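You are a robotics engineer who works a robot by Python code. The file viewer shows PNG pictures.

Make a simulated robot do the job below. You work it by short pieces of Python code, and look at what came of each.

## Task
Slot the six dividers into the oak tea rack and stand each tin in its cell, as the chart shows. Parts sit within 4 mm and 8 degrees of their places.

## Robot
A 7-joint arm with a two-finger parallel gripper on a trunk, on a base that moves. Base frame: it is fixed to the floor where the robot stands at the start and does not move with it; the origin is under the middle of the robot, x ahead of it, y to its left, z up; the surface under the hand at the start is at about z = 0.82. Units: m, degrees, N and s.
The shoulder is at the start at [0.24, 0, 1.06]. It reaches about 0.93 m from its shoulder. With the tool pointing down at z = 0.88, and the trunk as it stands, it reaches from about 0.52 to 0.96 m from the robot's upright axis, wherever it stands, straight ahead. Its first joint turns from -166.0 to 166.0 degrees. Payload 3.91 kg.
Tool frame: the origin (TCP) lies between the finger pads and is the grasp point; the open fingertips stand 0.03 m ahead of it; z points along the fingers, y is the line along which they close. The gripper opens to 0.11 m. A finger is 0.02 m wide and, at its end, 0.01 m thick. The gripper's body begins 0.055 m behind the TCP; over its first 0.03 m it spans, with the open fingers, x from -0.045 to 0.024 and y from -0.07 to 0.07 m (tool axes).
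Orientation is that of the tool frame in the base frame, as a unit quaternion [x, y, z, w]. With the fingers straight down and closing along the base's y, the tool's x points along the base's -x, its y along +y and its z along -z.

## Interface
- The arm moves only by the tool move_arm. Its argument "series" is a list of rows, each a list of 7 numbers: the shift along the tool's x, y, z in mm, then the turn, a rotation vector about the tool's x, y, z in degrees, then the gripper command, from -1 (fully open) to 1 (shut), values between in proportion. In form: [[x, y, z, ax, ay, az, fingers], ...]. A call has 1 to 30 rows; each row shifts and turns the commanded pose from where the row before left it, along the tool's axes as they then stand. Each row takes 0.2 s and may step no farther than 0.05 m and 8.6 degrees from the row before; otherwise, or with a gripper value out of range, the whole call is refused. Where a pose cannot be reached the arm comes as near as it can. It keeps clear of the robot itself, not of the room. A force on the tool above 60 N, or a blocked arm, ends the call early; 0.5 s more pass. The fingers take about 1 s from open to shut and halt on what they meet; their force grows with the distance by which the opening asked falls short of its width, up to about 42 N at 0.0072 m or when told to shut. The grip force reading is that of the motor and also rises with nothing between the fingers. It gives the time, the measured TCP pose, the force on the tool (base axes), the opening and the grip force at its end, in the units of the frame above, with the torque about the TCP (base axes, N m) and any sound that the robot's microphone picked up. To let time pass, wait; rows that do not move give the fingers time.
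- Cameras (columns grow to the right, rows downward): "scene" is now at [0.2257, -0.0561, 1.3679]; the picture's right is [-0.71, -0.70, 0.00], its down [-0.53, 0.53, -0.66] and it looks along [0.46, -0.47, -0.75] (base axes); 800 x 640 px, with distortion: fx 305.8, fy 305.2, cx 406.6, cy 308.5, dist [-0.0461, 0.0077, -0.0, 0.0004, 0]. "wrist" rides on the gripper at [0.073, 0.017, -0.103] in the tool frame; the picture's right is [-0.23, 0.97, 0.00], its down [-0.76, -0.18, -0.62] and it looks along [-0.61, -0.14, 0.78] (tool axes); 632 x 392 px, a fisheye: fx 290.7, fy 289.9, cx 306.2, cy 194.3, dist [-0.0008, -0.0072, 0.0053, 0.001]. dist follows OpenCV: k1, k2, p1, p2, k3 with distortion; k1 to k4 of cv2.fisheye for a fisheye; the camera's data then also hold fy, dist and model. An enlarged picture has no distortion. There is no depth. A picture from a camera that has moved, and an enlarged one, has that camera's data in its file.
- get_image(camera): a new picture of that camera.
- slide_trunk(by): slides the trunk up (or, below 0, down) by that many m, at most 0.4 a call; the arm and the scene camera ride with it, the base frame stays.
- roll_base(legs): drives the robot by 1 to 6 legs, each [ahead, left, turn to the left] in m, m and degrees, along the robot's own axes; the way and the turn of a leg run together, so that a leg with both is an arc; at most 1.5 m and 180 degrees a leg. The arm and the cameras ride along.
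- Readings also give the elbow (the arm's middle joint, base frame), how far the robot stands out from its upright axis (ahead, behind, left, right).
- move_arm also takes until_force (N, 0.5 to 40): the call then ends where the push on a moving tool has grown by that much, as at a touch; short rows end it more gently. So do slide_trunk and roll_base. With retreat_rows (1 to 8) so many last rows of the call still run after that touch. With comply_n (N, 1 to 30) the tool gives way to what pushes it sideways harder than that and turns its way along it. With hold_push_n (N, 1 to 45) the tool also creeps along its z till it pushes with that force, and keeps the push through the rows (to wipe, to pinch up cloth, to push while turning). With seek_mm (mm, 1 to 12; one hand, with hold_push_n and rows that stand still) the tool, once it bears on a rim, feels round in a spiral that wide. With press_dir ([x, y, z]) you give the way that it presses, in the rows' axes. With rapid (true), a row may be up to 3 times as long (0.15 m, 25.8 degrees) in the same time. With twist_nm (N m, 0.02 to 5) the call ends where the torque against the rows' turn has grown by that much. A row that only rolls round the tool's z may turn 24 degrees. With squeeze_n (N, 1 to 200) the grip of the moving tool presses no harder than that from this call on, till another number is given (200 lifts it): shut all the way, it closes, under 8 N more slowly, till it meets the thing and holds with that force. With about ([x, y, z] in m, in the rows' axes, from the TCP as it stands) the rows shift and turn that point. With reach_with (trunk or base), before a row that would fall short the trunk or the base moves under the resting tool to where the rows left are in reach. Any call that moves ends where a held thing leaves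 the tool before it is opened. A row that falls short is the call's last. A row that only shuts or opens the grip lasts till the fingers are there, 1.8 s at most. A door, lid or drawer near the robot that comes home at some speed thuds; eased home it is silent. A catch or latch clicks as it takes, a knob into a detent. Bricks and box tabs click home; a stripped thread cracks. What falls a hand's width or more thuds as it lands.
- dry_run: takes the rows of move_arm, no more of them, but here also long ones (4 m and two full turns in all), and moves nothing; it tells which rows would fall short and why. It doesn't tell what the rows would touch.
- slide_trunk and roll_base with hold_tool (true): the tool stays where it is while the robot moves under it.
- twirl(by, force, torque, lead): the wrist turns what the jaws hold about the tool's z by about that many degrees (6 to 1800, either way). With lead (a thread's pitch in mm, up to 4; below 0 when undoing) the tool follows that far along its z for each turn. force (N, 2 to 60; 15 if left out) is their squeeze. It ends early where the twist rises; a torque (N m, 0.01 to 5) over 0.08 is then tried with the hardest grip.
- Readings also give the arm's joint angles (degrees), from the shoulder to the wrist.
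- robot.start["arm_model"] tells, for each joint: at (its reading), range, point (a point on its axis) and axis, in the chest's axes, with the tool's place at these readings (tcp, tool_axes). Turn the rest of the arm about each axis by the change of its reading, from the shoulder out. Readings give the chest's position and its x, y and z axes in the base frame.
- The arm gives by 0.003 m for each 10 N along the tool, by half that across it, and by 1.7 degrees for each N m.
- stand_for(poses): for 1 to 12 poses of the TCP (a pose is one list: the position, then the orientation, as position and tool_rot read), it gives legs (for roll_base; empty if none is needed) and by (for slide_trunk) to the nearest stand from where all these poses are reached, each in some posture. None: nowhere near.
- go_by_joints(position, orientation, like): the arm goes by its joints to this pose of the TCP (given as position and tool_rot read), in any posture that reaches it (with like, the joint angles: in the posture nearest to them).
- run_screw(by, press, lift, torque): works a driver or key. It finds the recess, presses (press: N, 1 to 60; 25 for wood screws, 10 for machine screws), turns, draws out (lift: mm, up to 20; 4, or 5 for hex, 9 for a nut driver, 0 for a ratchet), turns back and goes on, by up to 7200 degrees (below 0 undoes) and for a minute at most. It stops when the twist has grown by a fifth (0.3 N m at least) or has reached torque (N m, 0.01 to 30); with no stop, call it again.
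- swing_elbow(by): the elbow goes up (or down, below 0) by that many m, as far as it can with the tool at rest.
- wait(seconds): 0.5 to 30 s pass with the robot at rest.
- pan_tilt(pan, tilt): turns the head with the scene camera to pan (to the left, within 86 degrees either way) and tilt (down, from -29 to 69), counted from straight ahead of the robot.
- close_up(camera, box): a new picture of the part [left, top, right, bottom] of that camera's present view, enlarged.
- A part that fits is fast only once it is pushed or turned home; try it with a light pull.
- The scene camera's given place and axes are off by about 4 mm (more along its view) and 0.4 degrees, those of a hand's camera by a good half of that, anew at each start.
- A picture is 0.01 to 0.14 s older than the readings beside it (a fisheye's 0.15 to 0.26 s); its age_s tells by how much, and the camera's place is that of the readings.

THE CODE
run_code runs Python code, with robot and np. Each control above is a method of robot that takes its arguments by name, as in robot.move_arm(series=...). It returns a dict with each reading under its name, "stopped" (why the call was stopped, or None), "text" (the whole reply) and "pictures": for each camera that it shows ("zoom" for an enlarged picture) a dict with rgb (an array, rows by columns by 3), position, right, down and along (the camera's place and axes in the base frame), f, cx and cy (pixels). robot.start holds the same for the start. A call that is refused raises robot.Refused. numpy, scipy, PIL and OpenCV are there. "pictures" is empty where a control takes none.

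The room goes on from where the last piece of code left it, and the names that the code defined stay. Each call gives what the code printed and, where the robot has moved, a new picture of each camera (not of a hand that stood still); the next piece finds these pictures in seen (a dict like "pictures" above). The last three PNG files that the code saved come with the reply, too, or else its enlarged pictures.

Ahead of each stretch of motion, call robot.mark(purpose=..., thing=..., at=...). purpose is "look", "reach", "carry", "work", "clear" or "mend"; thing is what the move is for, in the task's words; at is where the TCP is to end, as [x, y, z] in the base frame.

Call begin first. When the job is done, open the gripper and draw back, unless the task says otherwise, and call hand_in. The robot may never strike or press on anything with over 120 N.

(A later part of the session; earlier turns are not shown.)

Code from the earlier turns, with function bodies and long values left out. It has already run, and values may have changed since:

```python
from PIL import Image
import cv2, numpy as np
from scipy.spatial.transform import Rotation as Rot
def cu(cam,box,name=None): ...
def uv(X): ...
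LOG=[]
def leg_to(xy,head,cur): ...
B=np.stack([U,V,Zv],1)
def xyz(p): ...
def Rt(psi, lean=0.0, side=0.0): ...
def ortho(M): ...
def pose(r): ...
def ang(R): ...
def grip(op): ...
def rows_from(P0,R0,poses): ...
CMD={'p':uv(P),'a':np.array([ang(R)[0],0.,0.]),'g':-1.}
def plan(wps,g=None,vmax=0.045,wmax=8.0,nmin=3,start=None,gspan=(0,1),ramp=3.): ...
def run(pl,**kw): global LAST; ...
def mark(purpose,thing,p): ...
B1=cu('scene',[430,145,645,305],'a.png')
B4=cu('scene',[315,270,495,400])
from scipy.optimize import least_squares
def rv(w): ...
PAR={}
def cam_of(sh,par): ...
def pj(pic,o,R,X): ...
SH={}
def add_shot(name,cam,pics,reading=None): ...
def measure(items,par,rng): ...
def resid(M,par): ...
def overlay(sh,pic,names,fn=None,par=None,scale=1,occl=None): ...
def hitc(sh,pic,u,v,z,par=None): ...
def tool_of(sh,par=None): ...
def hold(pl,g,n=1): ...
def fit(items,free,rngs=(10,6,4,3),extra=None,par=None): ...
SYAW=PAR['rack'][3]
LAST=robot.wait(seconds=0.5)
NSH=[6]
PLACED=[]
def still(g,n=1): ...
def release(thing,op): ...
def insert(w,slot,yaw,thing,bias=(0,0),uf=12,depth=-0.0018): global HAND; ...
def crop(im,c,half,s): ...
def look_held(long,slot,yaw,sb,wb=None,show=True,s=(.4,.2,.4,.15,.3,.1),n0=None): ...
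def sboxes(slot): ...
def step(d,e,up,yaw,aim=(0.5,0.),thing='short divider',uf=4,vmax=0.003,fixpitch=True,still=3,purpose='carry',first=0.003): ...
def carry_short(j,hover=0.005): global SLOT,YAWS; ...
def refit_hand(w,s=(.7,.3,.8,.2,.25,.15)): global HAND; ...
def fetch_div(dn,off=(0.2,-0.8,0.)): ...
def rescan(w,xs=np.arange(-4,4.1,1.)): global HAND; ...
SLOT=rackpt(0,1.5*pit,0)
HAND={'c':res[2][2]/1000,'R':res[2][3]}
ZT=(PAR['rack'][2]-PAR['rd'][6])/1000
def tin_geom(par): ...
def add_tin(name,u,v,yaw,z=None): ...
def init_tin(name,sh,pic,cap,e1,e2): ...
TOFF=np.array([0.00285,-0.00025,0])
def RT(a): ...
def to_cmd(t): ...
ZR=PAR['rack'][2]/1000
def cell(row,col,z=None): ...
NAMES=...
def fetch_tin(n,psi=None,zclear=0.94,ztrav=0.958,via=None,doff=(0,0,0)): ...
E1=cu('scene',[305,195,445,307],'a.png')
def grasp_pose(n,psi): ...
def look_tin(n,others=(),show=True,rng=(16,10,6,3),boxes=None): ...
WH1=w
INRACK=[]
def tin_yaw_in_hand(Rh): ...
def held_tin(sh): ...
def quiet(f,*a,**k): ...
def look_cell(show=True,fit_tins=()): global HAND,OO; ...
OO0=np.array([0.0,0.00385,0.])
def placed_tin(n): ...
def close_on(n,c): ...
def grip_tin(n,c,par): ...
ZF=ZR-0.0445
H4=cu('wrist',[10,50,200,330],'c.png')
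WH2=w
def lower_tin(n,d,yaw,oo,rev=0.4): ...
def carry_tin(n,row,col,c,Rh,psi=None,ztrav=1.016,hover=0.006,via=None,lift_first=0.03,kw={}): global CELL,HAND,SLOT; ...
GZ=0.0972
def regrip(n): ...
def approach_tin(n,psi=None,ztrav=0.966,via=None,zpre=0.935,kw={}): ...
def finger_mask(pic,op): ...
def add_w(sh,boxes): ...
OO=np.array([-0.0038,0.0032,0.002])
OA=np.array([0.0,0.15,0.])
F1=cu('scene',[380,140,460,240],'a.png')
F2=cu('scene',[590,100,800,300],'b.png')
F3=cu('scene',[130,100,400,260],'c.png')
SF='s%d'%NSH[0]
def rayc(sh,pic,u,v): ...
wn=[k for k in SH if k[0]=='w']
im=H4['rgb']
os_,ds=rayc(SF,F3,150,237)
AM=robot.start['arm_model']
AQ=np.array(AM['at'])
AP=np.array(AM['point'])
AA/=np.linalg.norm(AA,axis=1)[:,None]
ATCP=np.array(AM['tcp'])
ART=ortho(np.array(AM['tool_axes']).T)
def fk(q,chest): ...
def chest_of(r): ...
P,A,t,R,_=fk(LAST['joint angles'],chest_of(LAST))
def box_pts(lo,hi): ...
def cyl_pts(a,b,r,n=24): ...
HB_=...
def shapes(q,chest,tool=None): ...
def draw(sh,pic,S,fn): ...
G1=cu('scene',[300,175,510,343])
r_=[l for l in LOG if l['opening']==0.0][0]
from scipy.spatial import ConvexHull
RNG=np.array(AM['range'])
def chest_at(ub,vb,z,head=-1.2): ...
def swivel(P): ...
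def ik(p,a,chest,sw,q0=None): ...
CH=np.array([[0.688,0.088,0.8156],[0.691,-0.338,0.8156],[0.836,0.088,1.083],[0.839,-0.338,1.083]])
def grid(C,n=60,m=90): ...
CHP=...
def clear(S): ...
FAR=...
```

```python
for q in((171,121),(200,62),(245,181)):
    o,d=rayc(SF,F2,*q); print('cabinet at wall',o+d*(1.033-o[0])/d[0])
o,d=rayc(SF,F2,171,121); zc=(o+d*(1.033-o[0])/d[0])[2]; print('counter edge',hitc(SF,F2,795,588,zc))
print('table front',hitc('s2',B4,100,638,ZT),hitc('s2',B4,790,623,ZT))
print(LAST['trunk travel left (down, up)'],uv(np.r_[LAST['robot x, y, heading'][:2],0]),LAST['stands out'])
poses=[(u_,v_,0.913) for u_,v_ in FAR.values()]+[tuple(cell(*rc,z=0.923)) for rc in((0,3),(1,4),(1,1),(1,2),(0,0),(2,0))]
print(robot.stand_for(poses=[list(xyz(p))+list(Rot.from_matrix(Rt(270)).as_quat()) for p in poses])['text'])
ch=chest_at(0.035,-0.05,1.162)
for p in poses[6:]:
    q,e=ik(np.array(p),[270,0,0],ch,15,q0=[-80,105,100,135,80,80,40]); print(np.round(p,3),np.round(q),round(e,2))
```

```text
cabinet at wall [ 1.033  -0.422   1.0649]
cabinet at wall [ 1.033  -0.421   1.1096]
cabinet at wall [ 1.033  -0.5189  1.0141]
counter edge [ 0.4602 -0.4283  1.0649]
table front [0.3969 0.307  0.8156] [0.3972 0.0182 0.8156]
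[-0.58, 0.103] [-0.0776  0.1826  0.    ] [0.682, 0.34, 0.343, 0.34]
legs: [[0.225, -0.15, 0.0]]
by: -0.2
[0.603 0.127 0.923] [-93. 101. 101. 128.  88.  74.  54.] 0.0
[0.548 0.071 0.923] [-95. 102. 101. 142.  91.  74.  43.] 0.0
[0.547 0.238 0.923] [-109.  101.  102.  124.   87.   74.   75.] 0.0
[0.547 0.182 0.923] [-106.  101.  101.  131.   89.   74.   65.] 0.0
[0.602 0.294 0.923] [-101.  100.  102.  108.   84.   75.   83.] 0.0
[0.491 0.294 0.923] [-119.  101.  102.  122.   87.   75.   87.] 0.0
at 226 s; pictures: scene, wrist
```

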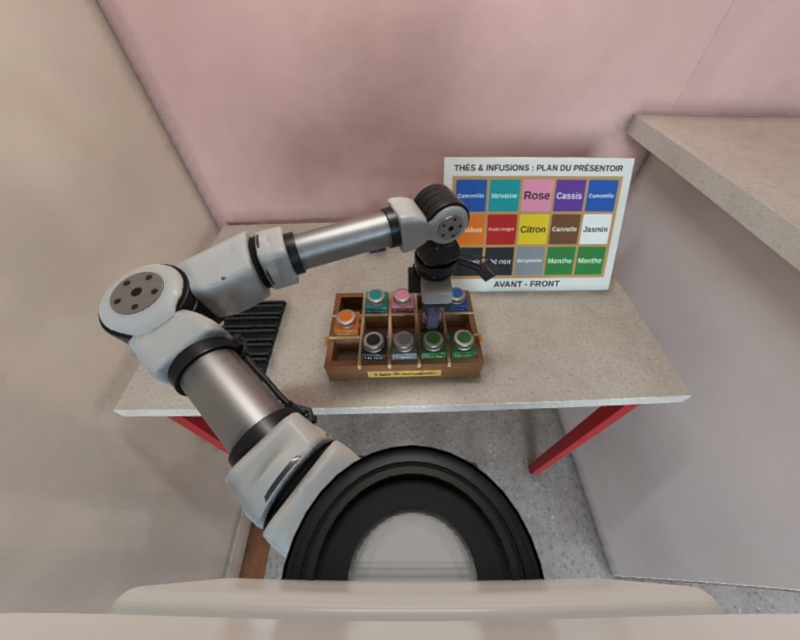

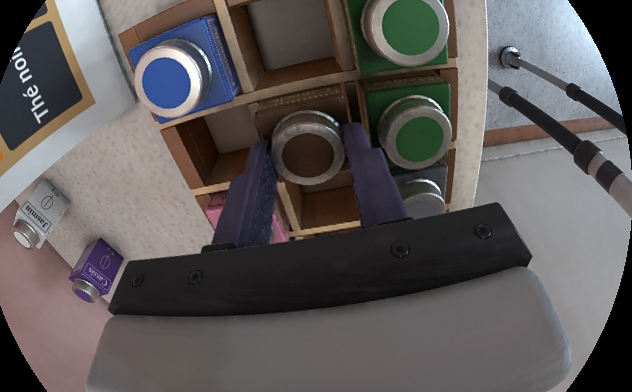

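```python
r=release(NAMES['can'],0.046); placed_tin('can')
z0=LAST['position'][2]
mark('clear',NAMES['can'],CMD['p']+[0,0,0.095])
r=robot.slide_trunk(by=0.095); LAST=r
print(r['text']); CMD['p'][2]+=r['position'][2]-z0; print(CMD, uv(r['position']))
```

```text
rows 1 stopped None t 227.1 
 at [0.546  0.1245 0.9244] [270.522    0.0165   0.3621] err mm [-5.1883  1.0136  4.04  ] 
 F [0.1652 0.7891 0.6   ] T [-0.034  -0.0233  0.01  ] open 0.0463 0.1 
 q [-56.9, 96.0, 82.4, 125.5, 80.9, 92.4, 19.1] elbow [0.3946 0.4531 1.1069] chest z 1.0645
  | mean force: [-0.03, -0.04, 0.19]
  | joints allow a turn about the tool's z of: [150.0, -200.0]
clock: 228.8
position: [0.4558, -0.3261, 1.0179]
tool_rot: [-0.359, 0.933, -0.002, 0.0]
wrist_force: [-0.4, -0.6, -0.2]
ft_torque: [0.01, 0.02, 0.03]
opening: 0.0463
finger_force: 0.1
joint angles: [-56.8, 95.4, 82.2, 125.5, 81.3, 93.0, 19.1]
elbow: [0.5985, 0.0035, 1.2004]
trunk travel left (down, up): [-0.675, 0.008]
robot x, y, heading: [0.0851, 0.1791, -49.8]
stands out: [0.682, 0.34, 0.343, 0.34]
chest position: [0.176, 0.0722, 1.1598]
chest axes: [[0.6477, -0.7619, -0.0002], [0.7619, 0.6477, 0.0], [0.0002, -0.0001, 1.0]]
head pan, tilt: [0.1, 50.0]
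{'p': array([0.5512, 0.1235, 1.0139]), 'a': array([270.7489,  -0.15  ,   0.    ]), 'g': 0.1636363636363637} [0.5464 0.1246 1.0179]
at 229 s; pictures: scene, wrist
```

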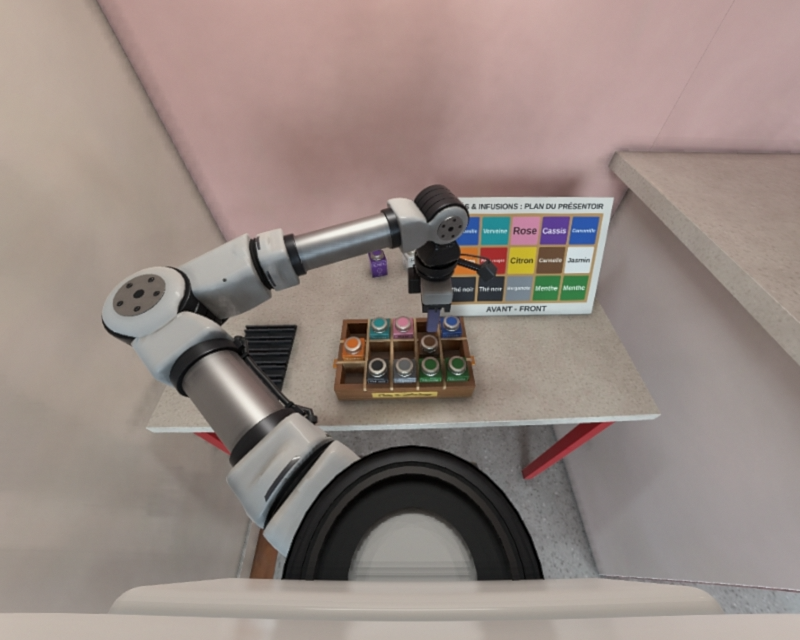

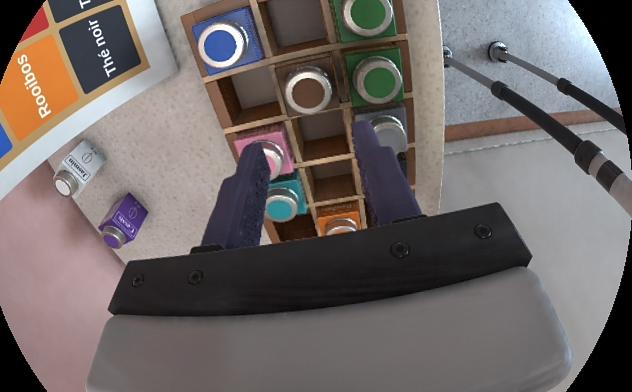

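```python
p=cu('wrist',[400,0,632,230],'a.png')
p2=cu('scene',[150,380,800,640],'b.png')
print(uv(p['position']),uv(p['along']),uv(p['right']),uv(p['down']),p['f'],p['cx'],p['cy'],p['rgb'].shape)
Image.fromarray(robot.start['pictures']['scene']['rgb']).save('c.png')
```

```text
[0.5301 0.0522 1.1212] [ 0.1417  0.6064 -0.7824] [-0.9755  0.22   -0.0062] [0.1683 0.7642 0.6227] 147.3 315.8 315.8 (632, 632, 3)
at 229 s; pictures: a.png, b.png, c.png
```

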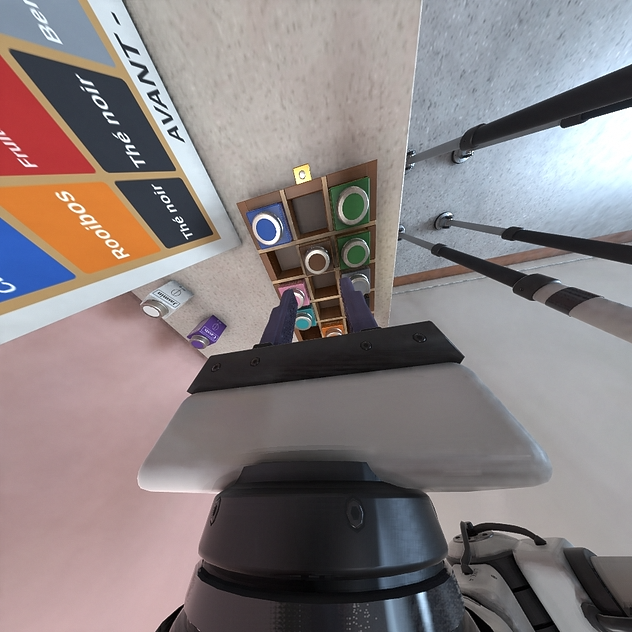

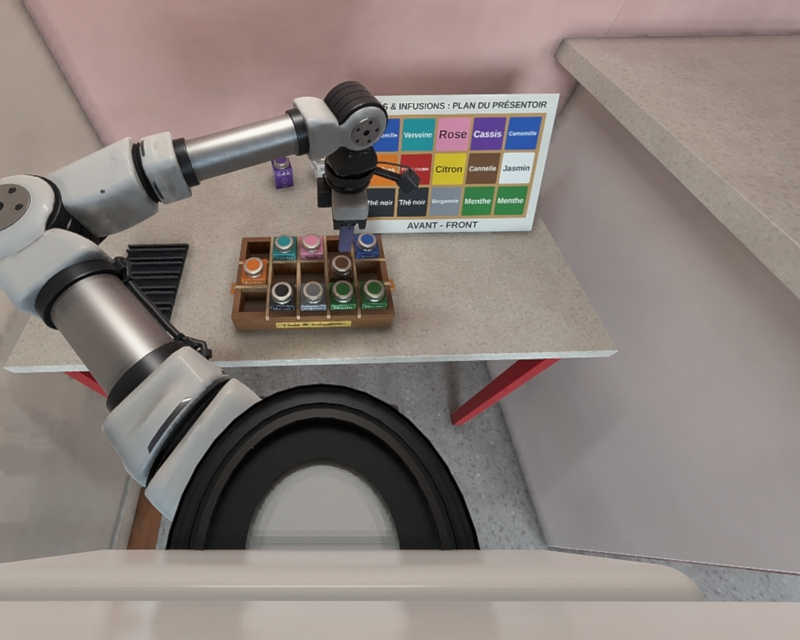

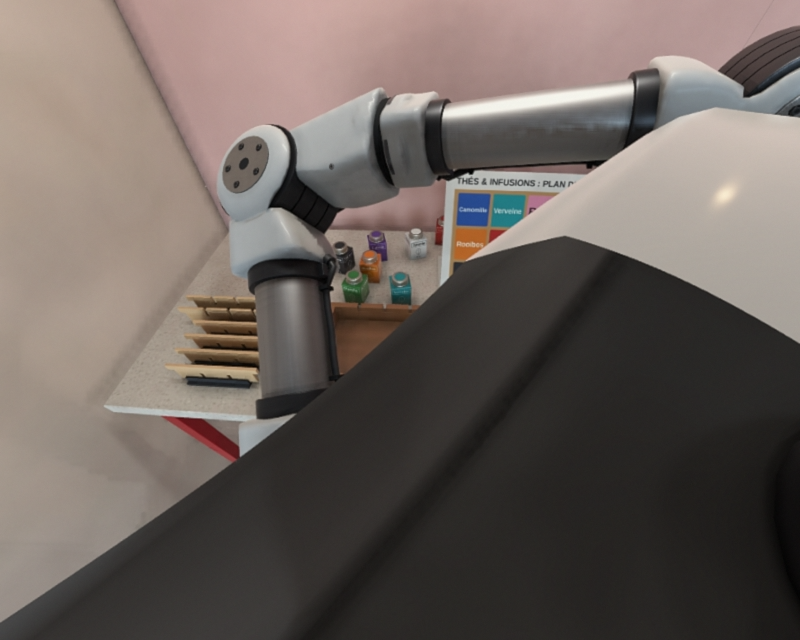

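```python
cur=uv(np.r_[LAST['robot x, y, heading'][:2],0])[:2]; print(cur)
CELLS={'jas':(1,4),'cas':(0,3),'red':(1,1),'cam2':(0,0),'cit':(1,2),'noir2':(2,0)}
def dry(poses,shift=(0,0)):
    P0,R0=xyz(CMD['p']),Rt(*CMD['a'])
    ps=[(xyz(np.array(p[:3])-np.r_[shift,0]),Rt(p[3],*(p[4:] if len(p)>4 else (0,0))),0.) for p in poses]
    return robot.dry_run(series=rows_from(P0,R0,ps))
for st in [(0.035,-0.04),(0.035,0.0),(0.02,-0.04)]:
    sh=np.array(st)-cur; print('=====',st)
    for n,(u,v) in FAR.items():
        c=cell(*CELLS[n])
        po=[(0.551,0.1235,1.014,270.7),(u+.005,v,1.04,270),(u+.005,v,0.909,270),(u+.005,v,1.04,270),(c[0]+.005,c[1],1.016,270),(c[0]+.005,c[1],0.92,270)]
        r=dry(po,sh); print(n,r['text'].replace('\n',' | ')[:420])
```

```text
[-0.0775  0.1825]
===== (0.035, -0.04)
cas every row is in reach
jas every row is in reach
red every row is in reach
cam2 every row is in reach
cit every row is in reach
noir2 every row is in reach
===== (0.035, 0.0)
cas every row is in reach
jas every row is in reach
red every row is in reach
cam2 every row is in reach
cit every row is in reach
noir2 would fall short: row 6 (row 6: the arm would meet the robot's body; short by 0.024 m and 0.0 degrees; another posture of the arm reaches the last pose; with reach_with the robot looks for a place from which the rows are in reach)
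===== (0.02, -0.04)
cas every row is in reach
jas every row is in reach
red every row is in reach
cam2 every row is in reach
cit every row is in reach
noir2 every row is in reach
at 229 s; pictures: scene, wrist
```

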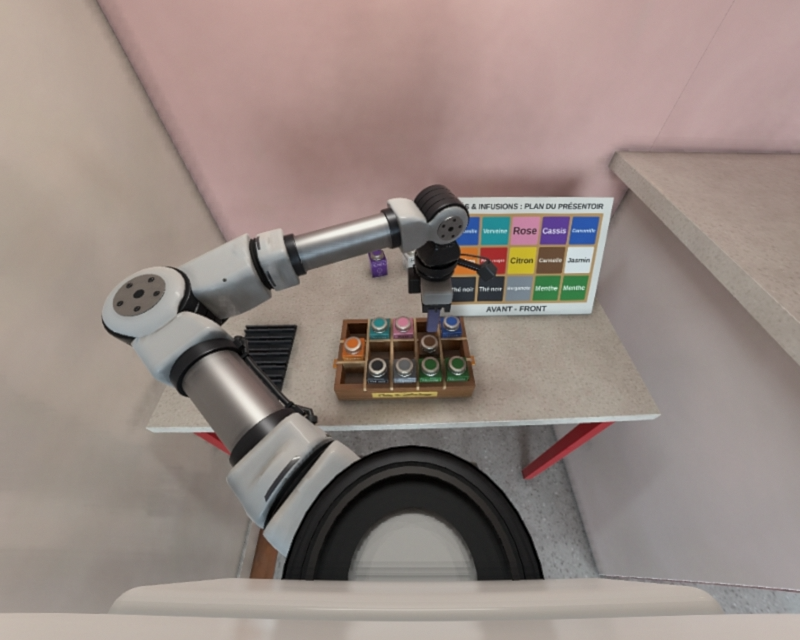

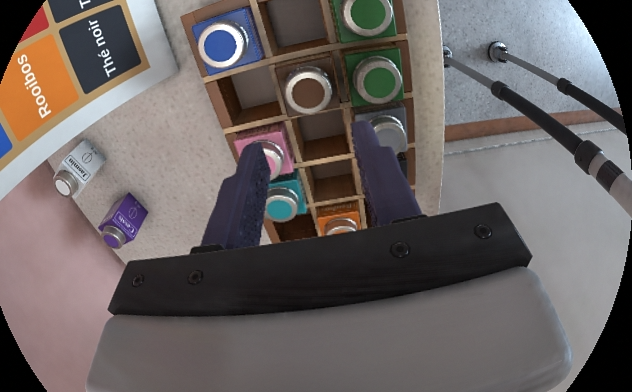

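```python
def loc_rack(show='a.png',boxes=None,n0=None):
    NSH[0]+=1; w='w%d'%NSH[0]; add_w(w,boxes or [[200,0,420,230],[150,0,470,250]]); o,R=tool_of(w)
    PAR['n_'+w]=np.r_[(OO0+RT(CMD['a'])@TOFF)*1000+[1,0.,-1.3],0.05,0,0.2] if n0 is None else np.array(n0,float)
    oc=['rack']+PLACED+INRACK
    quiet(fit,[(w,n,oc) for n in ['rack']+PLACED],['n_'+w],rngs=(14,8,5,3))
    x=np.concatenate(resid(measure([(w,n,oc) for n in ['rack']+PLACED],PAR,3),PAR))
    o,R=tool_of(w); P,Rr=pose(LAST)
    print(w,'inl',(np.abs(x)<0.8).sum(),len(x),'n',PAR['n_'+w],'\n true',o,ang(B@R),'\n true-cmd',(o-CMD['p']-RT(CMD['a'])@TOFF)*1000,ang(B@R)-CMD['a'],'\n true-reading',(o-uv(P)-RT(CMD['a'])@TOFF)*1000,ang(B@R)-ang(Rr))
    if show: overlay(w,SH[w]['pics'][0],oc,show,scale=1.2)
    return w
wref=loc_rack('a.png')
x,y,h=LAST['robot x, y, heading']; tgt=xyz(np.array([0.03,-0.04,0]))
leg=leg_to(tgt,h,(x,y,h)); print(leg)
mark('reach',NAMES['cas'],CMD['p'])
r=robot.roll_base(legs=[leg],hold_tool=True); LAST=r; print(r['text']); print(uv(np.r_[r['robot x, y, heading'][:2],0]), uv(r['position']), ang(pose(r)[1]), 'elbow',uv(r['elbow']))
```

```text
w74 inl 1178 1490 n [ 1.3361 -0.7604  1.0124  0.2401  0.1741  0.234 ] 
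 true [0.5485 0.1246 1.0192] [270.7052  -0.1551   0.1469] 
 true-cmd [-2.9932  4.0264  5.3508] [-0.0437 -0.0051  0.1469] 
 true-reading [1.78   2.8463 1.3109] [ 0.1833 -0.2375 -0.067 ]
[0.11281479174601557, -0.21987213408434444, 0.0]
clock: 234.3
position: [0.4586, -0.3233, 1.0194]
tool_rot: [-0.359, 0.933, -0.003, 0.001]
wrist_force: [-0.1, 0.2, -0.2]
ft_torque: [0.02, 0.01, -0.02]
opening: 0.0463
finger_force: 0.1
joint angles: [-100.9, 90.2, 77.9, 136.8, 81.1, 97.8, 51.8]
elbow: [0.4016, 0.0282, 1.1673]
trunk travel left (down, up): [-0.674, 0.008]
robot x, y, heading: [-0.0049, -0.0472, -49.3]
stands out: [0.569, 0.34, 0.427, 0.34]
chest position: [0.0818, -0.1543, 1.159]
chest axes: [[0.6494, -0.7605, 0.0003], [0.7605, 0.6494, 0.0002], [-0.0004, 0.0002, 1.0]]
head pan, tilt: [0.1, 50.0]
[ 0.0321 -0.035   0.    ] [0.5462 0.1286 1.0194] [270.522    0.0165   0.3621] elbow [0.2454 0.3192 1.1673]
at 234 s; pictures: scene, wrist, a.png
```

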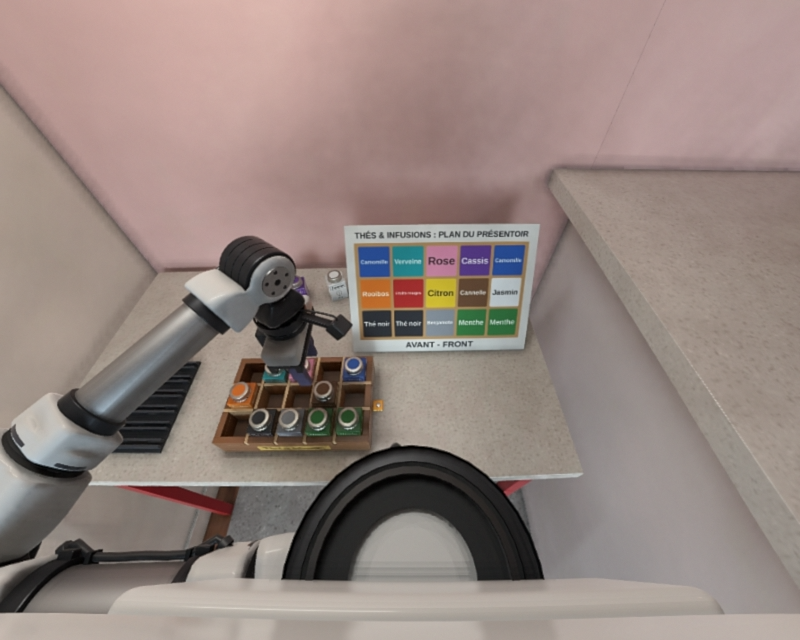

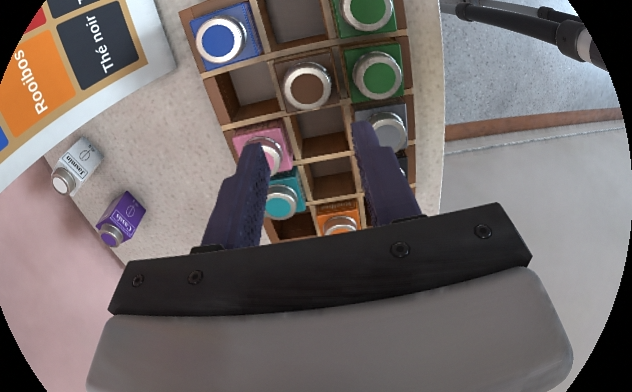

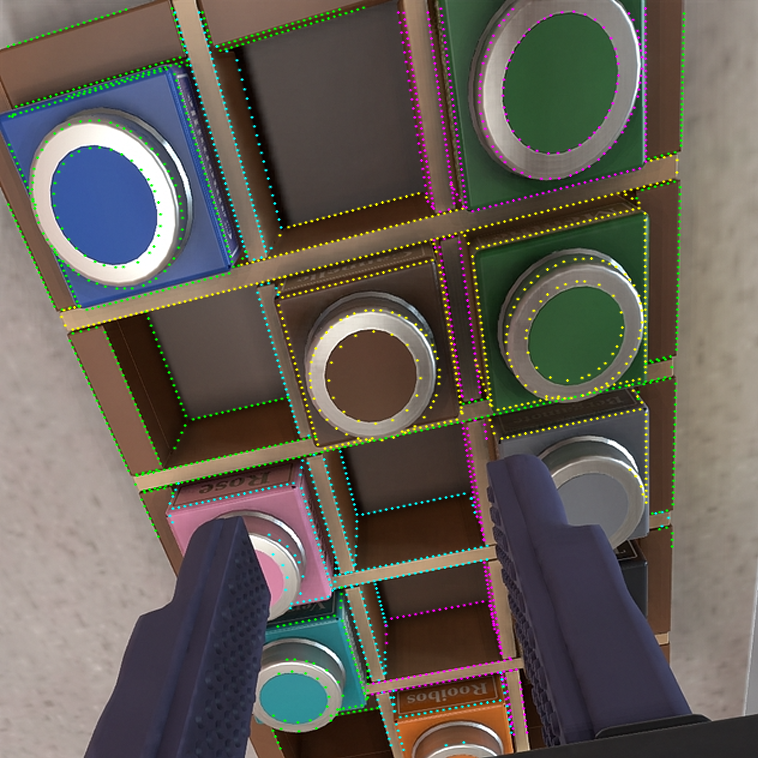

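```python
wref2=loc_rack('a.png')
ch=chest_of(LAST); q=np.array(LAST['joint angles']); P,A,t,R,_=fk(q,ch); print('fk',t,uv(LAST['position']),'swivel',swivel(P))
print(PAR['cas'],PAR['jas'])
for n in ['cas','jas']:
    for psi in [180+PAR[n][3],240,270,270+PAR[n][3]]:
        for z in [0.913,0.97,1.02]:
            p=np.r_[PAR[n][:2]/1000,z]; q1,e=ik(p,[psi,0,0],ch,5)
            print(n,round(psi),z,np.round(q1),round(e,1),clear(shapes(q1,ch)))
print(HB_)
```

```text
w75 inl 1179 1448 n [ 3.5695 -0.7956 -1.0738  0.2236  0.018   0.3026] 
 true [0.5484 0.1291 1.0177] [270.8312  -0.1301   0.1902] 
 true-cmd [-3.0228  8.4585  3.8465] [0.0823 0.0199 0.1902] 
 true-reading [ 1.9874  3.3257 -1.6934] [ 0.3092 -0.1466 -0.1719]
fk [0.5463 0.1276 1.019 ] [0.5462 0.1286 1.0194] swivel -4.3251071436305875
[868.2134 257.1878 815.5992  14.1534   0.0007  -0.0005] [886.7533 152.2372 815.6193  20.5077   0.0004   0.0004]
cas 194 0.913 [-55.  89.  96.  55.  87.  85. 165.] 0.0 (80, 'rail', 107)
cas 194 0.97 [-55.  94.  94.  56.  85.  89. 165.] 0.0 (80, 'rail', 107)
cas 194 1.02 [-55.  97.  92.  54.  83.  93. 165.] 0.0 (80, 'rail', 107)
cas 240 0.913 [-55.  89.  96.  55.  87.  85. 119.] 0.0 (57, 'cam', 87)
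cas 240 0.97 [-55.  94.  94.  56.  85.  89. 119.] 0.0 (57, 'cam', 87)
cas 240 1.02 [-55.  97.  92.  54.  83.  93. 120.] 0.0 (57, 'cam', 87)
cas 270 0.913 [-55.  89.  96.  55.  87.  85.  89.] 0.0 (65, 'cam', 91)
cas 270 0.97 [-55.  94.  94.  56.  85.  89.  89.] 0.0 (65, 'cam', 91)
cas 270 1.02 [-55.  97.  92.  54.  83.  93.  90.] 0.0 (65, 'cam', 91)
cas 284 0.913 [-55.  89.  96.  55.  87.  85.  75.] 0.0 (49, 'cam', 86)
cas 284 0.97 [-55.  94.  94.  56.  85.  89.  75.] 0.0 (49, 'cam', 86)
cas 284 1.02 [-55.  97.  92.  54.  83.  93.  75.] 0.0 (50, 'cam', 86)
jas 201 0.913 [-50.  90.  96.  64.  88.  84. 145.] 0.0 (21, 'cam', 88)
jas 201 0.97 [-51.  94.  93.  64.  85.  89. 145.] 0.0 (31, 'cam', 88)
jas 201 1.02 [-50.  98.  91.  63.  83.  92. 146.] 0.0 (35, 'body', 88)
jas 240 0.913 [-50.  90.  96.  64.  88.  84. 106.] 0.0 (-10, 'cam', 69)
jas 240 0.97 [-51.  94.  93.  64.  85.  89. 106.] 0.0 (-16, 'cam', 69)
jas 240 1.02 [-50.  98.  91.  63.  83.  92. 106.] 0.0 (27, 'cam', 69)
jas 270 0.913 [-50.  90.  96.  64.  88.  84.  76.] 0.0 (16, 'cam', 73)
jas 270 0.97 [-51.  94.  93.  64.  85.  89.  76.] 0.0 (6, 'cam', 73)
jas 270 1.02 [-50.  98.  91.  63.  83.  92.  76.] 0.0 (27, 'cam', 73)
jas 291 0.913 [-50.  90.  96.  64.  88.  84.  55.] 0.0 (14, 'body', 68)
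jas 291 0.97 [-51.  94.  93.  64.  85.  89.  55.] 0.0 (11, 'body', 68)
jas 291 1.02 [-50.  98.  91.  63.  83.  92.  56.] 0.0 (14, 'body', 68)
{'rail': ((-0.028, -0.07, -0.078), (0.024, 0.07, -0.055)), 'body': ((-0.028, -0.07, -0.115), (0.028, 0.07, -0.075)), 'side': ((-0.048, -0.03, -0.12), (-0.028, 0.03, -0.075)), 'cam': ((0.06, -0.002, -0.135), (0.104, 0.036, -0.09))}
at 234 s; pictures: a.png
```

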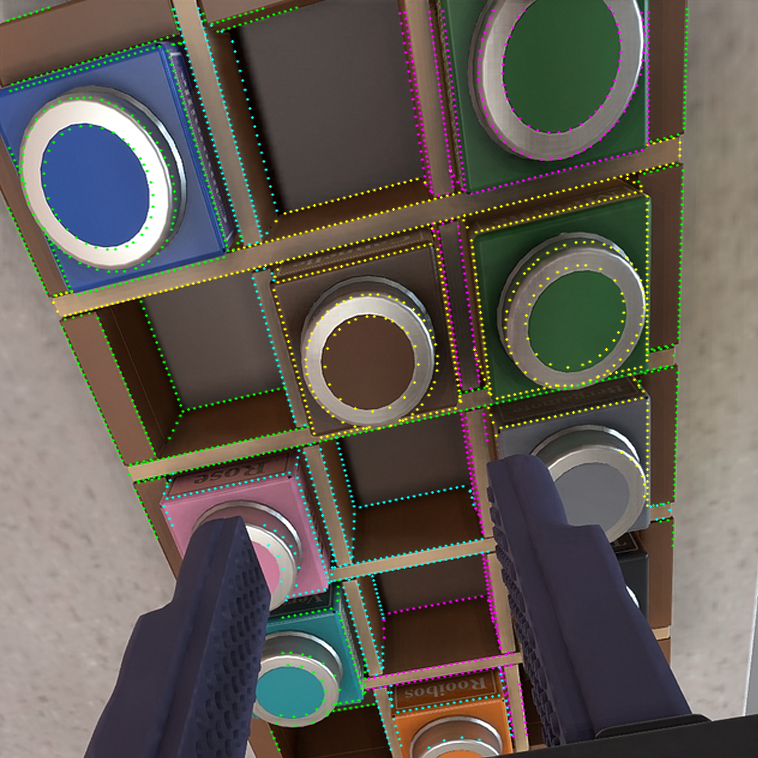

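```python
o,R=tool_of(wref2); CMD['p']=o-OO-RT(CMD['a'])@TOFF; print(CMD); print(RNG)
def tin_pts(t,R,c=None):
    X=box_pts((-.027,-.027,0.015),(.027,.027,0.098)); return X@R.T+t
def check(pl,sw=None,held=False,verbose=False,step=1):
    ch=chest_of(LAST); q=np.array(LAST['joint angles'],float); 
    if sw is None: sw=swivel(fk(q,ch)[0])
    out=[]
    for i,(w,g) in enumerate(pl[::step]):
        t=w[:3]+OO+RT(w[3:])@TOFF; a=w[3:]+OA
        q,e=ik(t,a,ch,sw,q); S=shapes(q,ch,(t,RT(a)))
        op=0.11*(1-g)/2 if not held else 0.038
        S['fing']=box_pts((-.011,-op/2-.022,-.055),(.011,op/2+.022,0.03))@RT(a).T+t
        if held: S['tin']=tin_pts(t,RT(a))
        c=clear(S); out.append(c)
        if verbose: print(i*step,np.round(t,3),np.round(a,1),np.round(q),round(e,1),c)
    k=int(np.argmin([c[0] for c in out])); print('rows',len(pl),'min chart',out[k][:2],'at row',k*step,'min wall',min(c[2] for c in out))
def drypl(pl):
    r=robot.dry_run(series=rows_from(xyz(CMD['p']),Rt(*CMD['a']),[(xyz(q[:3]),Rt(*q[3:]),g) for q,g in pl])); print(r['text'])
def pre_pose(n,psi,z=0.935,lean=0.):
    t=grasp_pose(n,psi); t[2]=ZT+GZ; tg=to_cmd(t); tg[2]=z; return t,tg
def with_open(pl,zmin=0.944,op=0.057):
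    out=[];o=False
    for q,g in pl:
        o=o or q[2]>zmin; out.append((q,grip(op) if o else g))
    return hold(out,grip(op),3)
t,tg=pre_pose('cas',284)
pl=with_open(plan([(0.70,0.215,0.995,276),(0.835,0.254,0.962,283),tg],vmax=0.036,wmax=7.5,ramp=3.5))
check(pl,verbose=True); drypl(pl)
```

```text
{'p': array([0.552 , 0.1287, 1.0157]), 'a': array([270.7489,  -0.15  ,   0.    ]), 'g': 0.1636363636363637}
[[-164.  164.]
 [ -66.  124.]
 [-147.  147.]
 [   2.  147.]
 [-164.  164.]
 [-115.  115.]
 [-172.  172.]]
0 [0.557 0.135 1.017] [271.   0.   0.] [-100.   90.   79.  134.   82.   98.   53.] 0.0 (80, 'rail', 403)
1 [0.576 0.149 1.015] [271.5   0.    0. ] [-98.  90.  80. 130.  83.  98.  55.] 0.0 (80, 'rail', 383)
2 [0.603 0.167 1.012] [272.4   0.    0. ] [-95.  90.  81. 124.  85.  98.  57.] 0.0 (80, 'rail', 356)
3 [0.632 0.185 1.008] [273.4   0.    0. ] [-92.  90.  82. 118.  86.  97.  59.] 0.0 (80, 'body', 326)
4 [0.662 0.2   1.003] [274.6   0.    0. ] [-88.  90.  83. 111.  87.  97.  61.] 0.0 (80, 'rail', 296)
5 [0.693 0.214 0.998] [275.9   0.    0. ] [-84.  90.  83. 104.  89.  96.  63.] 0.0 (80, 'rail', 264)
6 [0.725 0.226 0.992] [277.4   0.    0. ] [-80.  89.  84.  97.  90.  96.  65.] 0.0 (58, 'cam', 232)
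7 [0.757 0.237 0.986] [279.2   0.    0. ] [-75.  89.  85.  89.  91.  95.  66.] 0.0 (51, 'cam', 199)
8 [0.789 0.247 0.978] [281.   0.   0.] [-70.  89.  85.  80.  92.  95.  68.] 0.0 (54, 'cam', 166)
9 [0.821 0.253 0.968] [282.6   0.    0. ] [-65.  89.  86.  71.  93.  94.  70.] 0.0 (52, 'cam', 134)
10 [0.847 0.256 0.955] [283.5   0.    0. ] [-60.  88.  86.  63.  94.  92.  72.] 0.0 (48, 'cam', 108)
11 [0.862 0.256 0.942] [283.9   0.    0. ] [-57.  87.  87.  58.  94.  91.  74.] 0.0 (49, 'cam', 92)
12 [0.868 0.256 0.937] [284.   0.   0.] [-55.  87.  87.  56.  95.  91.  75.] 0.0 (49, 'cam', 86)
13 [0.868 0.256 0.937] [284.   0.   0.] [-55.  87.  87.  56.  95.  91.  75.] 0.0 (49, 'cam', 86)
14 [0.868 0.256 0.937] [284.   0.   0.] [-55.  87.  87.  56.  95.  91.  75.] 0.0 (49, 'cam', 86)
15 [0.868 0.256 0.937] [284.   0.   0.] [-55.  87.  87.  56.  95.  91.  75.] 0.0 (49, 'cam', 86)
rows 16 min chart (48, 'cam') at row 10 min wall 86
every row is in reach
at 234 s; pictures: scene, wrist
```

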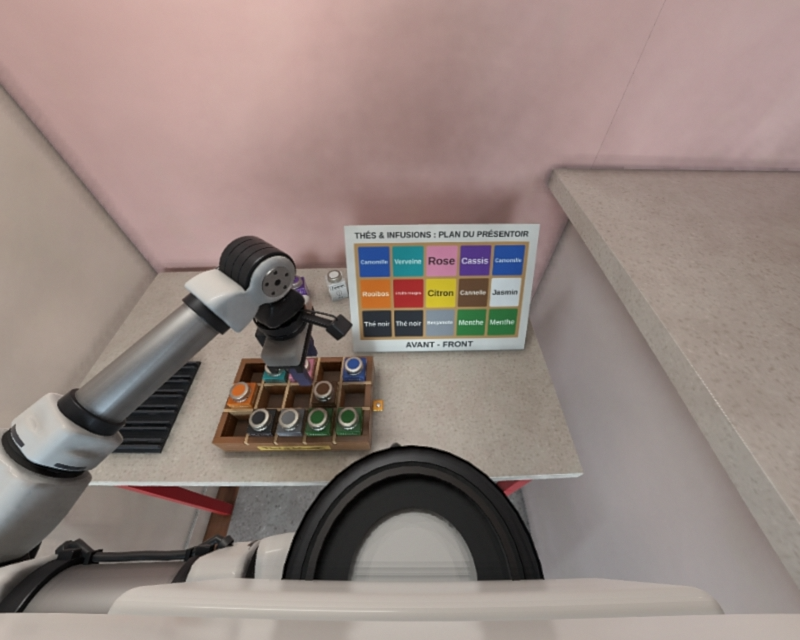

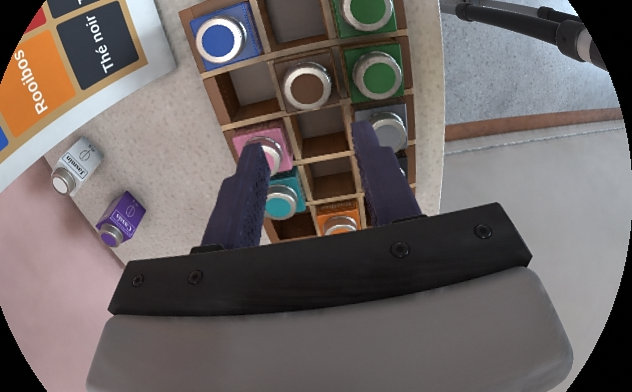

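```python
mark('reach',NAMES['cas'],t); r=run(pl)
w,par,c,Rh=look_tin('cas')
```

```text
rows 16 stopped None t 237.6 
 at [0.8662 0.2539 0.9395] [283.6099   0.367    0.4549] err mm [-5.0619 -2.0318  4.5   ] 
 F [-0.4645 -0.5237  0.4   ] T [-0.0432  0.0116  0.    ] open 0.0569 0.1 
 q [-56.4, 87.9, 88.9, 57.5, 92.1, 89.3, 74.2] elbow [0.5033 0.2321 1.1496] chest z 1.1589
  | mean force: [0.23, 0.0, 0.45]
  | joints allow a turn about the tool's z of: [90.0, -250.0]
n 226 med 0.47
cas seen [867.0232 257.0269 815.5161  14.5399   0.1879   0.0766] was [868.2134 257.1878 815.5992  14.1534] 
  in tool [ -1.6056   1.9207 121.5218] angles [-89.2713   0.5853   0.5209]
at 238 s; pictures: scene, wrist, a.png
```

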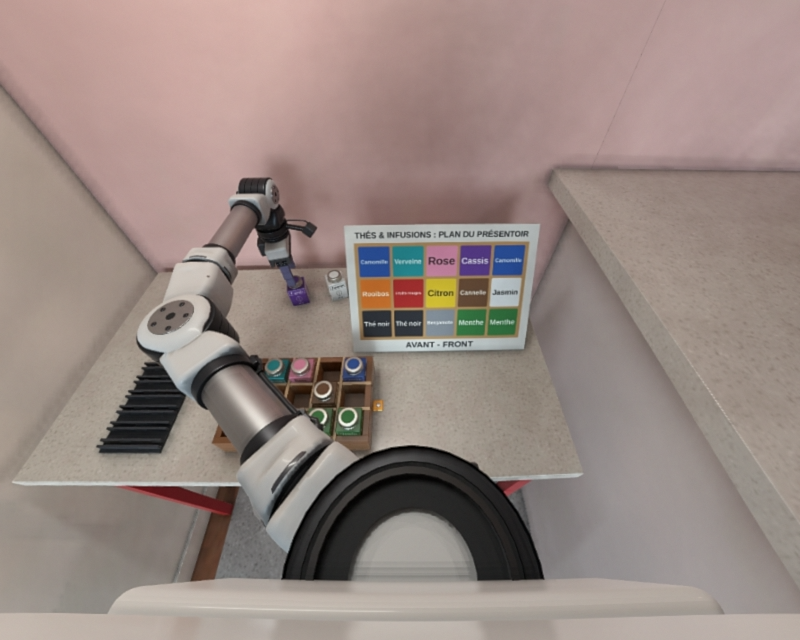

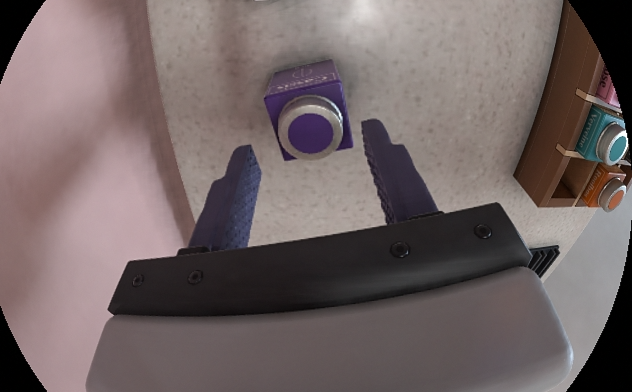

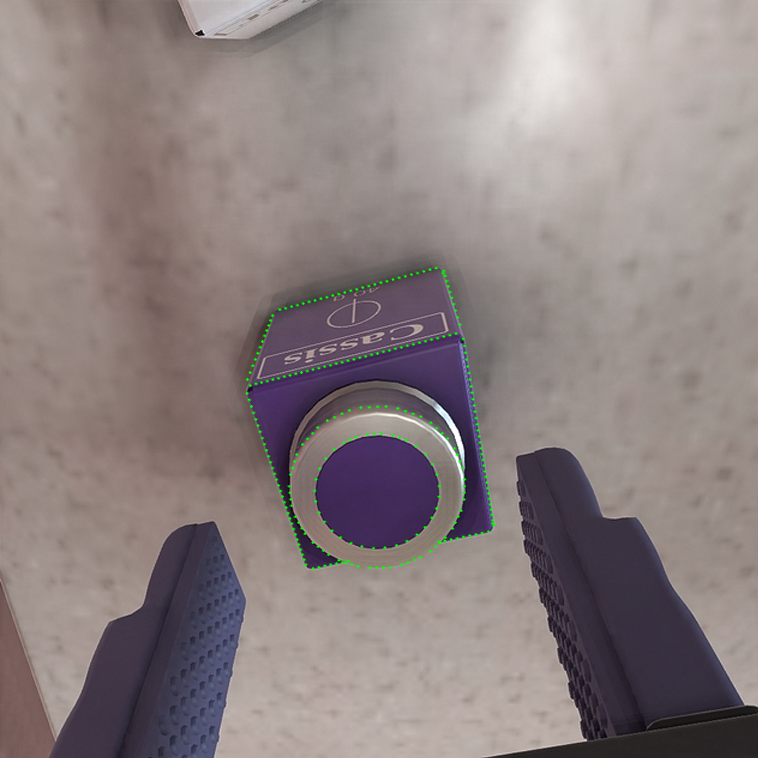

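```python
w,par,c,Rh=grip_tin('cas',c,par); print(c*1000,tin_yaw_in_hand(Rh))
def carry_goal(row,col,c,Rh,psi=270,hover=0.006):
    global HAND,SLOT,CELL
    HAND={'c':c.copy(),'R':Rh.copy()}; SLOT=cell(row,col,ZR); CELL=(row,col)
    y0=tin_yaw_in_hand(Rh); ps=180+SYAW-y0; ps+=90*round((psi-ps)/90)
    a=np.array([ps,0,0]); t=np.r_[SLOT+[0,0,hover]-RT(a)@c,a]; return t-[0,0,ZR-ZF+hover,0,0,0],to_cmd(t)
def carry_plan(tg,via=None,ztrav=1.016,lift_first=0.03,vmax=0.032):
    p=CMD['p'];a0=CMD['a']; via=via or []
    D0=(np.array(via[0][:2]) if via else tg[:2])-p[:2]; L=np.linalg.norm(D0); D0/=L
    D1=tg[:2]-(np.array(via[-1][:2]) if via else p[:2]); D1/=np.linalg.norm(D1); e=0.028; da=tg[3:]-a0
    wps=[(p[0],p[1],p[2]+lift_first),(*(p[:2]+D0*0.004),ztrav-0.028,*(a0+da*0.03)),(*(p[:2]+D0*e),ztrav,*(a0+da*0.15))]+via+[(*(tg[:2]-D1*e),ztrav+0.002,*(a0+da*0.97)),(tg[0],tg[1],tg[2]+0.031,*tg[3:]),tg]
    return hold(plan(wps,vmax=vmax,wmax=7.5,ramp=4),1.,3)
tf,tg=carry_goal(0,3,c,Rh); print(tf,tg)
pl=carry_plan(tg,via=[(0.73,0.22,1.018,277)]); check(pl,held=True,verbose=True); drypl(pl)
```

```text
rows 6 stopped None t 240.0 
 at [0.864  0.2546 0.9145] [283.6104   0.3139   0.3533] err mm [-5.1563 -1.6906  3.8196] 
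 F [0.0989 0.7143 0.1   ] T [-0.0357  0.0049 -0.01  ] open 0.0371 24.3 
 q [-56.7, 86.1, 90.0, 57.8, 93.0, 87.4, 74.1] elbow [0.4992 0.2354 1.1327] chest z 1.1589
  | mean force: [-0.06, 0.03, -0.08]
  | joints allow a turn about the tool's z of: [90.0, -250.0]
[-0.4629  0.2337 97.3064] -89.25190502563127
[  0.6036   0.1265   0.9226 269.6166   0.       0.    ] [  0.6071   0.1262   0.9711 269.6166  -0.15     0.    ]
0 [0.866 0.257 0.921] [284.   0.   0.] [-56.  87.  90.  56.  93.  88.  75.] 0.0 (49, 'cam', 88)
1 [0.866 0.257 0.939] [284.   0.   0.] [-56.  88.  89.  57.  92.  90.  74.] 0.0 (49, 'cam', 88)
2 [0.865 0.257 0.965] [283.9   0.    0. ] [-56.  90.  88.  57.  91.  92.  74.] 0.0 (49, 'cam', 89)
3 [0.861 0.255 0.994] [283.5   0.    0. ] [-57.  92.  87.  58.  90.  94.  74.] 0.0 (48, 'cam', 94)
4 [0.843 0.251 1.017] [282.1   0.    0. ] [-60.  94.  85.  64.  89.  96.  73.] 0.0 (51, 'cam', 112)
5 [0.814 0.244 1.019] [280.6   0.    0. ] [-66.  94.  85.  74.  88.  96.  70.] 0.0 (51, 'cam', 141)
6 [0.785 0.237 1.02 ] [279.5   0.    0. ] [-71.  94.  84.  82.  87.  96.  68.] 0.0 (50, 'cam', 171)
7 [0.756 0.23  1.02 ] [278.3   0.    0. ] [-75.  93.  84.  89.  87.  96.  66.] 0.0 (47, 'cam', 200)
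8 [0.728 0.221 1.02 ] [277.   0.   0.] [-79.  93.  83.  96.  86.  96.  64.] 0.0 (67, 'cam', 229)
9 [0.701 0.207 1.02 ] [275.3   0.    0. ] [-83.  93.  83. 103.  85.  96.  63.] 0.0 (80, 'rail', 256)
10 [0.678 0.188 1.02 ] [273.4   0.    0. ] [-85.  93.  82. 109.  85.  96.  61.] 0.0 (75, 'tin', 281)
11 [0.655 0.169 1.02 ] [271.6   0.    0. ] [-88.  93.  82. 115.  84.  96.  59.] 0.0 (55, 'tin', 304)
12 [0.633 0.149 1.02 ] [270.3   0.    0. ] [-90.  93.  81. 121.  83.  96.  57.] 0.0 (57, 'tin', 327)
13 [0.611 0.132 1.014] [269.7   0.    0. ] [-91.  92.  81. 126.  83.  96.  54.] 0.0 (69, 'tin', 349)
14 [0.604 0.127 0.995] [269.6   0.    0. ] [-92.  91.  84. 129.  85.  94.  53.] 0.0 (68, 'tin', 356)
15 [0.604 0.127 0.979] [269.6   0.    0. ] [-92.  90.  86. 129.  87.  93.  53.] 0.0 (61, 'tin', 356)
16 [0.604 0.127 0.973] [269.6   0.    0. ] [-92.  90.  87. 129.  88.  93.  53.] 0.0 (60, 'tin', 356)
17 [0.604 0.127 0.973] [269.6   0.    0. ] [-92.  90.  87. 129.  88.  93.  53.] 0.0 (60, 'tin', 356)
18 [0.604 0.127 0.973] [269.6   0.    0. ] [-92.  90.  87. 129.  88.  93.  53.] 0.0 (60, 'tin', 356)
19 [0.604 0.127 0.973] [269.6   0.    0. ] [-92.  90.  87. 129.  88.  93.  53.] 0.0 (60, 'tin', 356)
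rows 20 min chart (47, 'cam') at row 7 min wall 88
every row is in reach
at 240 s; pictures: scene, wrist, 512_zoom.png, 513_zoom.png
```

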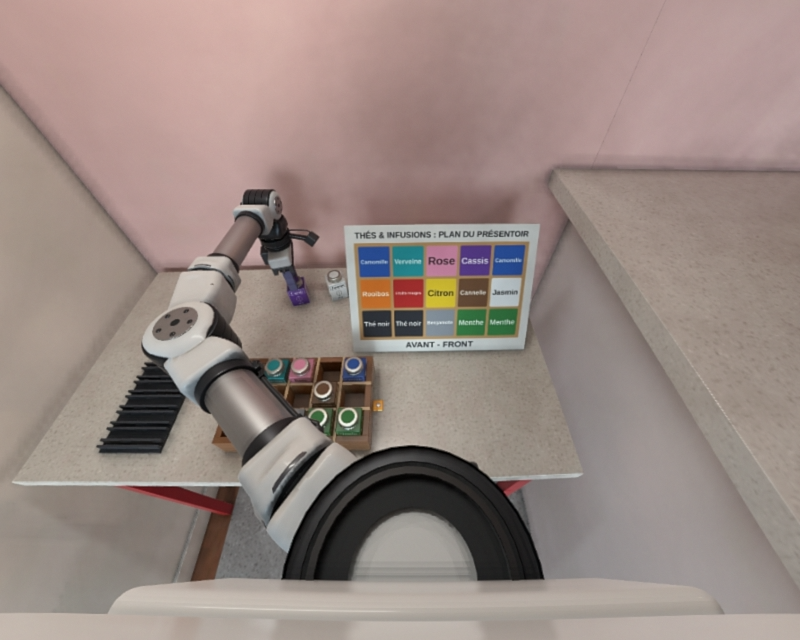

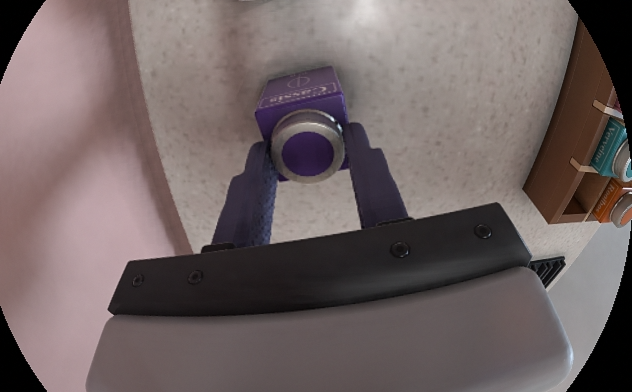

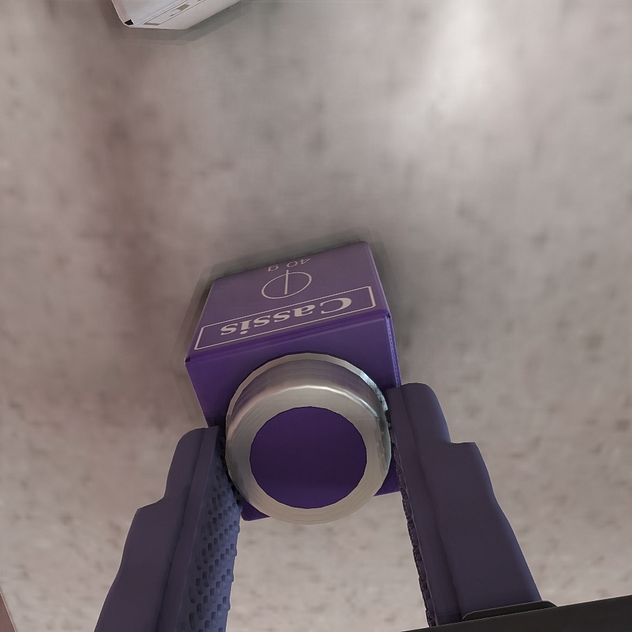

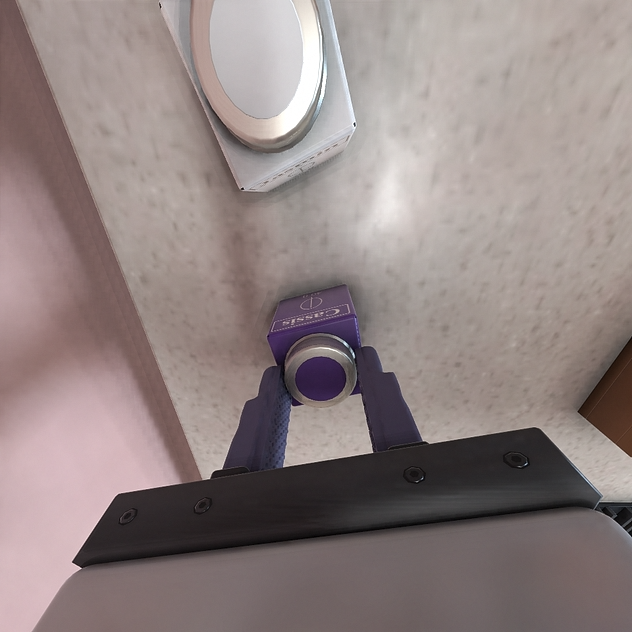

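```python
mark('carry',NAMES['cas'],tf); r=run(pl)
w,d,yaw,oo=look_cell()
```

```text
rows 20 stopped None t 244.1 
 at [0.6033 0.1268 0.9744] [269.5423   0.1207   0.322 ] err mm [-3.8455  0.6768  3.2712] 
 F [-0.607  0.672 -0.6  ] T [ 0.015  -0.0133  0.02  ] open 0.0368 24.3 
 q [-92.5, 86.5, 86.3, 129.5, 90.5, 94.8, 52.6] elbow [0.2969 0.3201 1.1493] chest z 1.1675
  | mean force: [-0.22, -0.1, -0.8]
  | joints allow a turn about the tool's z of: [120.0, -220.0]
inliers (np.int64(1113), 1461) slip [ 0.096   0.2917 -0.39   -0.151  -0.0116  0.2861] 
 offset from cell [0.5173 0.0597 6.5892] yaw -0.15 tilt [0.5685 0.4745] 
 true-cmd [-3.1796  3.1108  2.1987] [0.139  0.0032 0.1115]
at 244 s; pictures: scene, wrist, a.png
```

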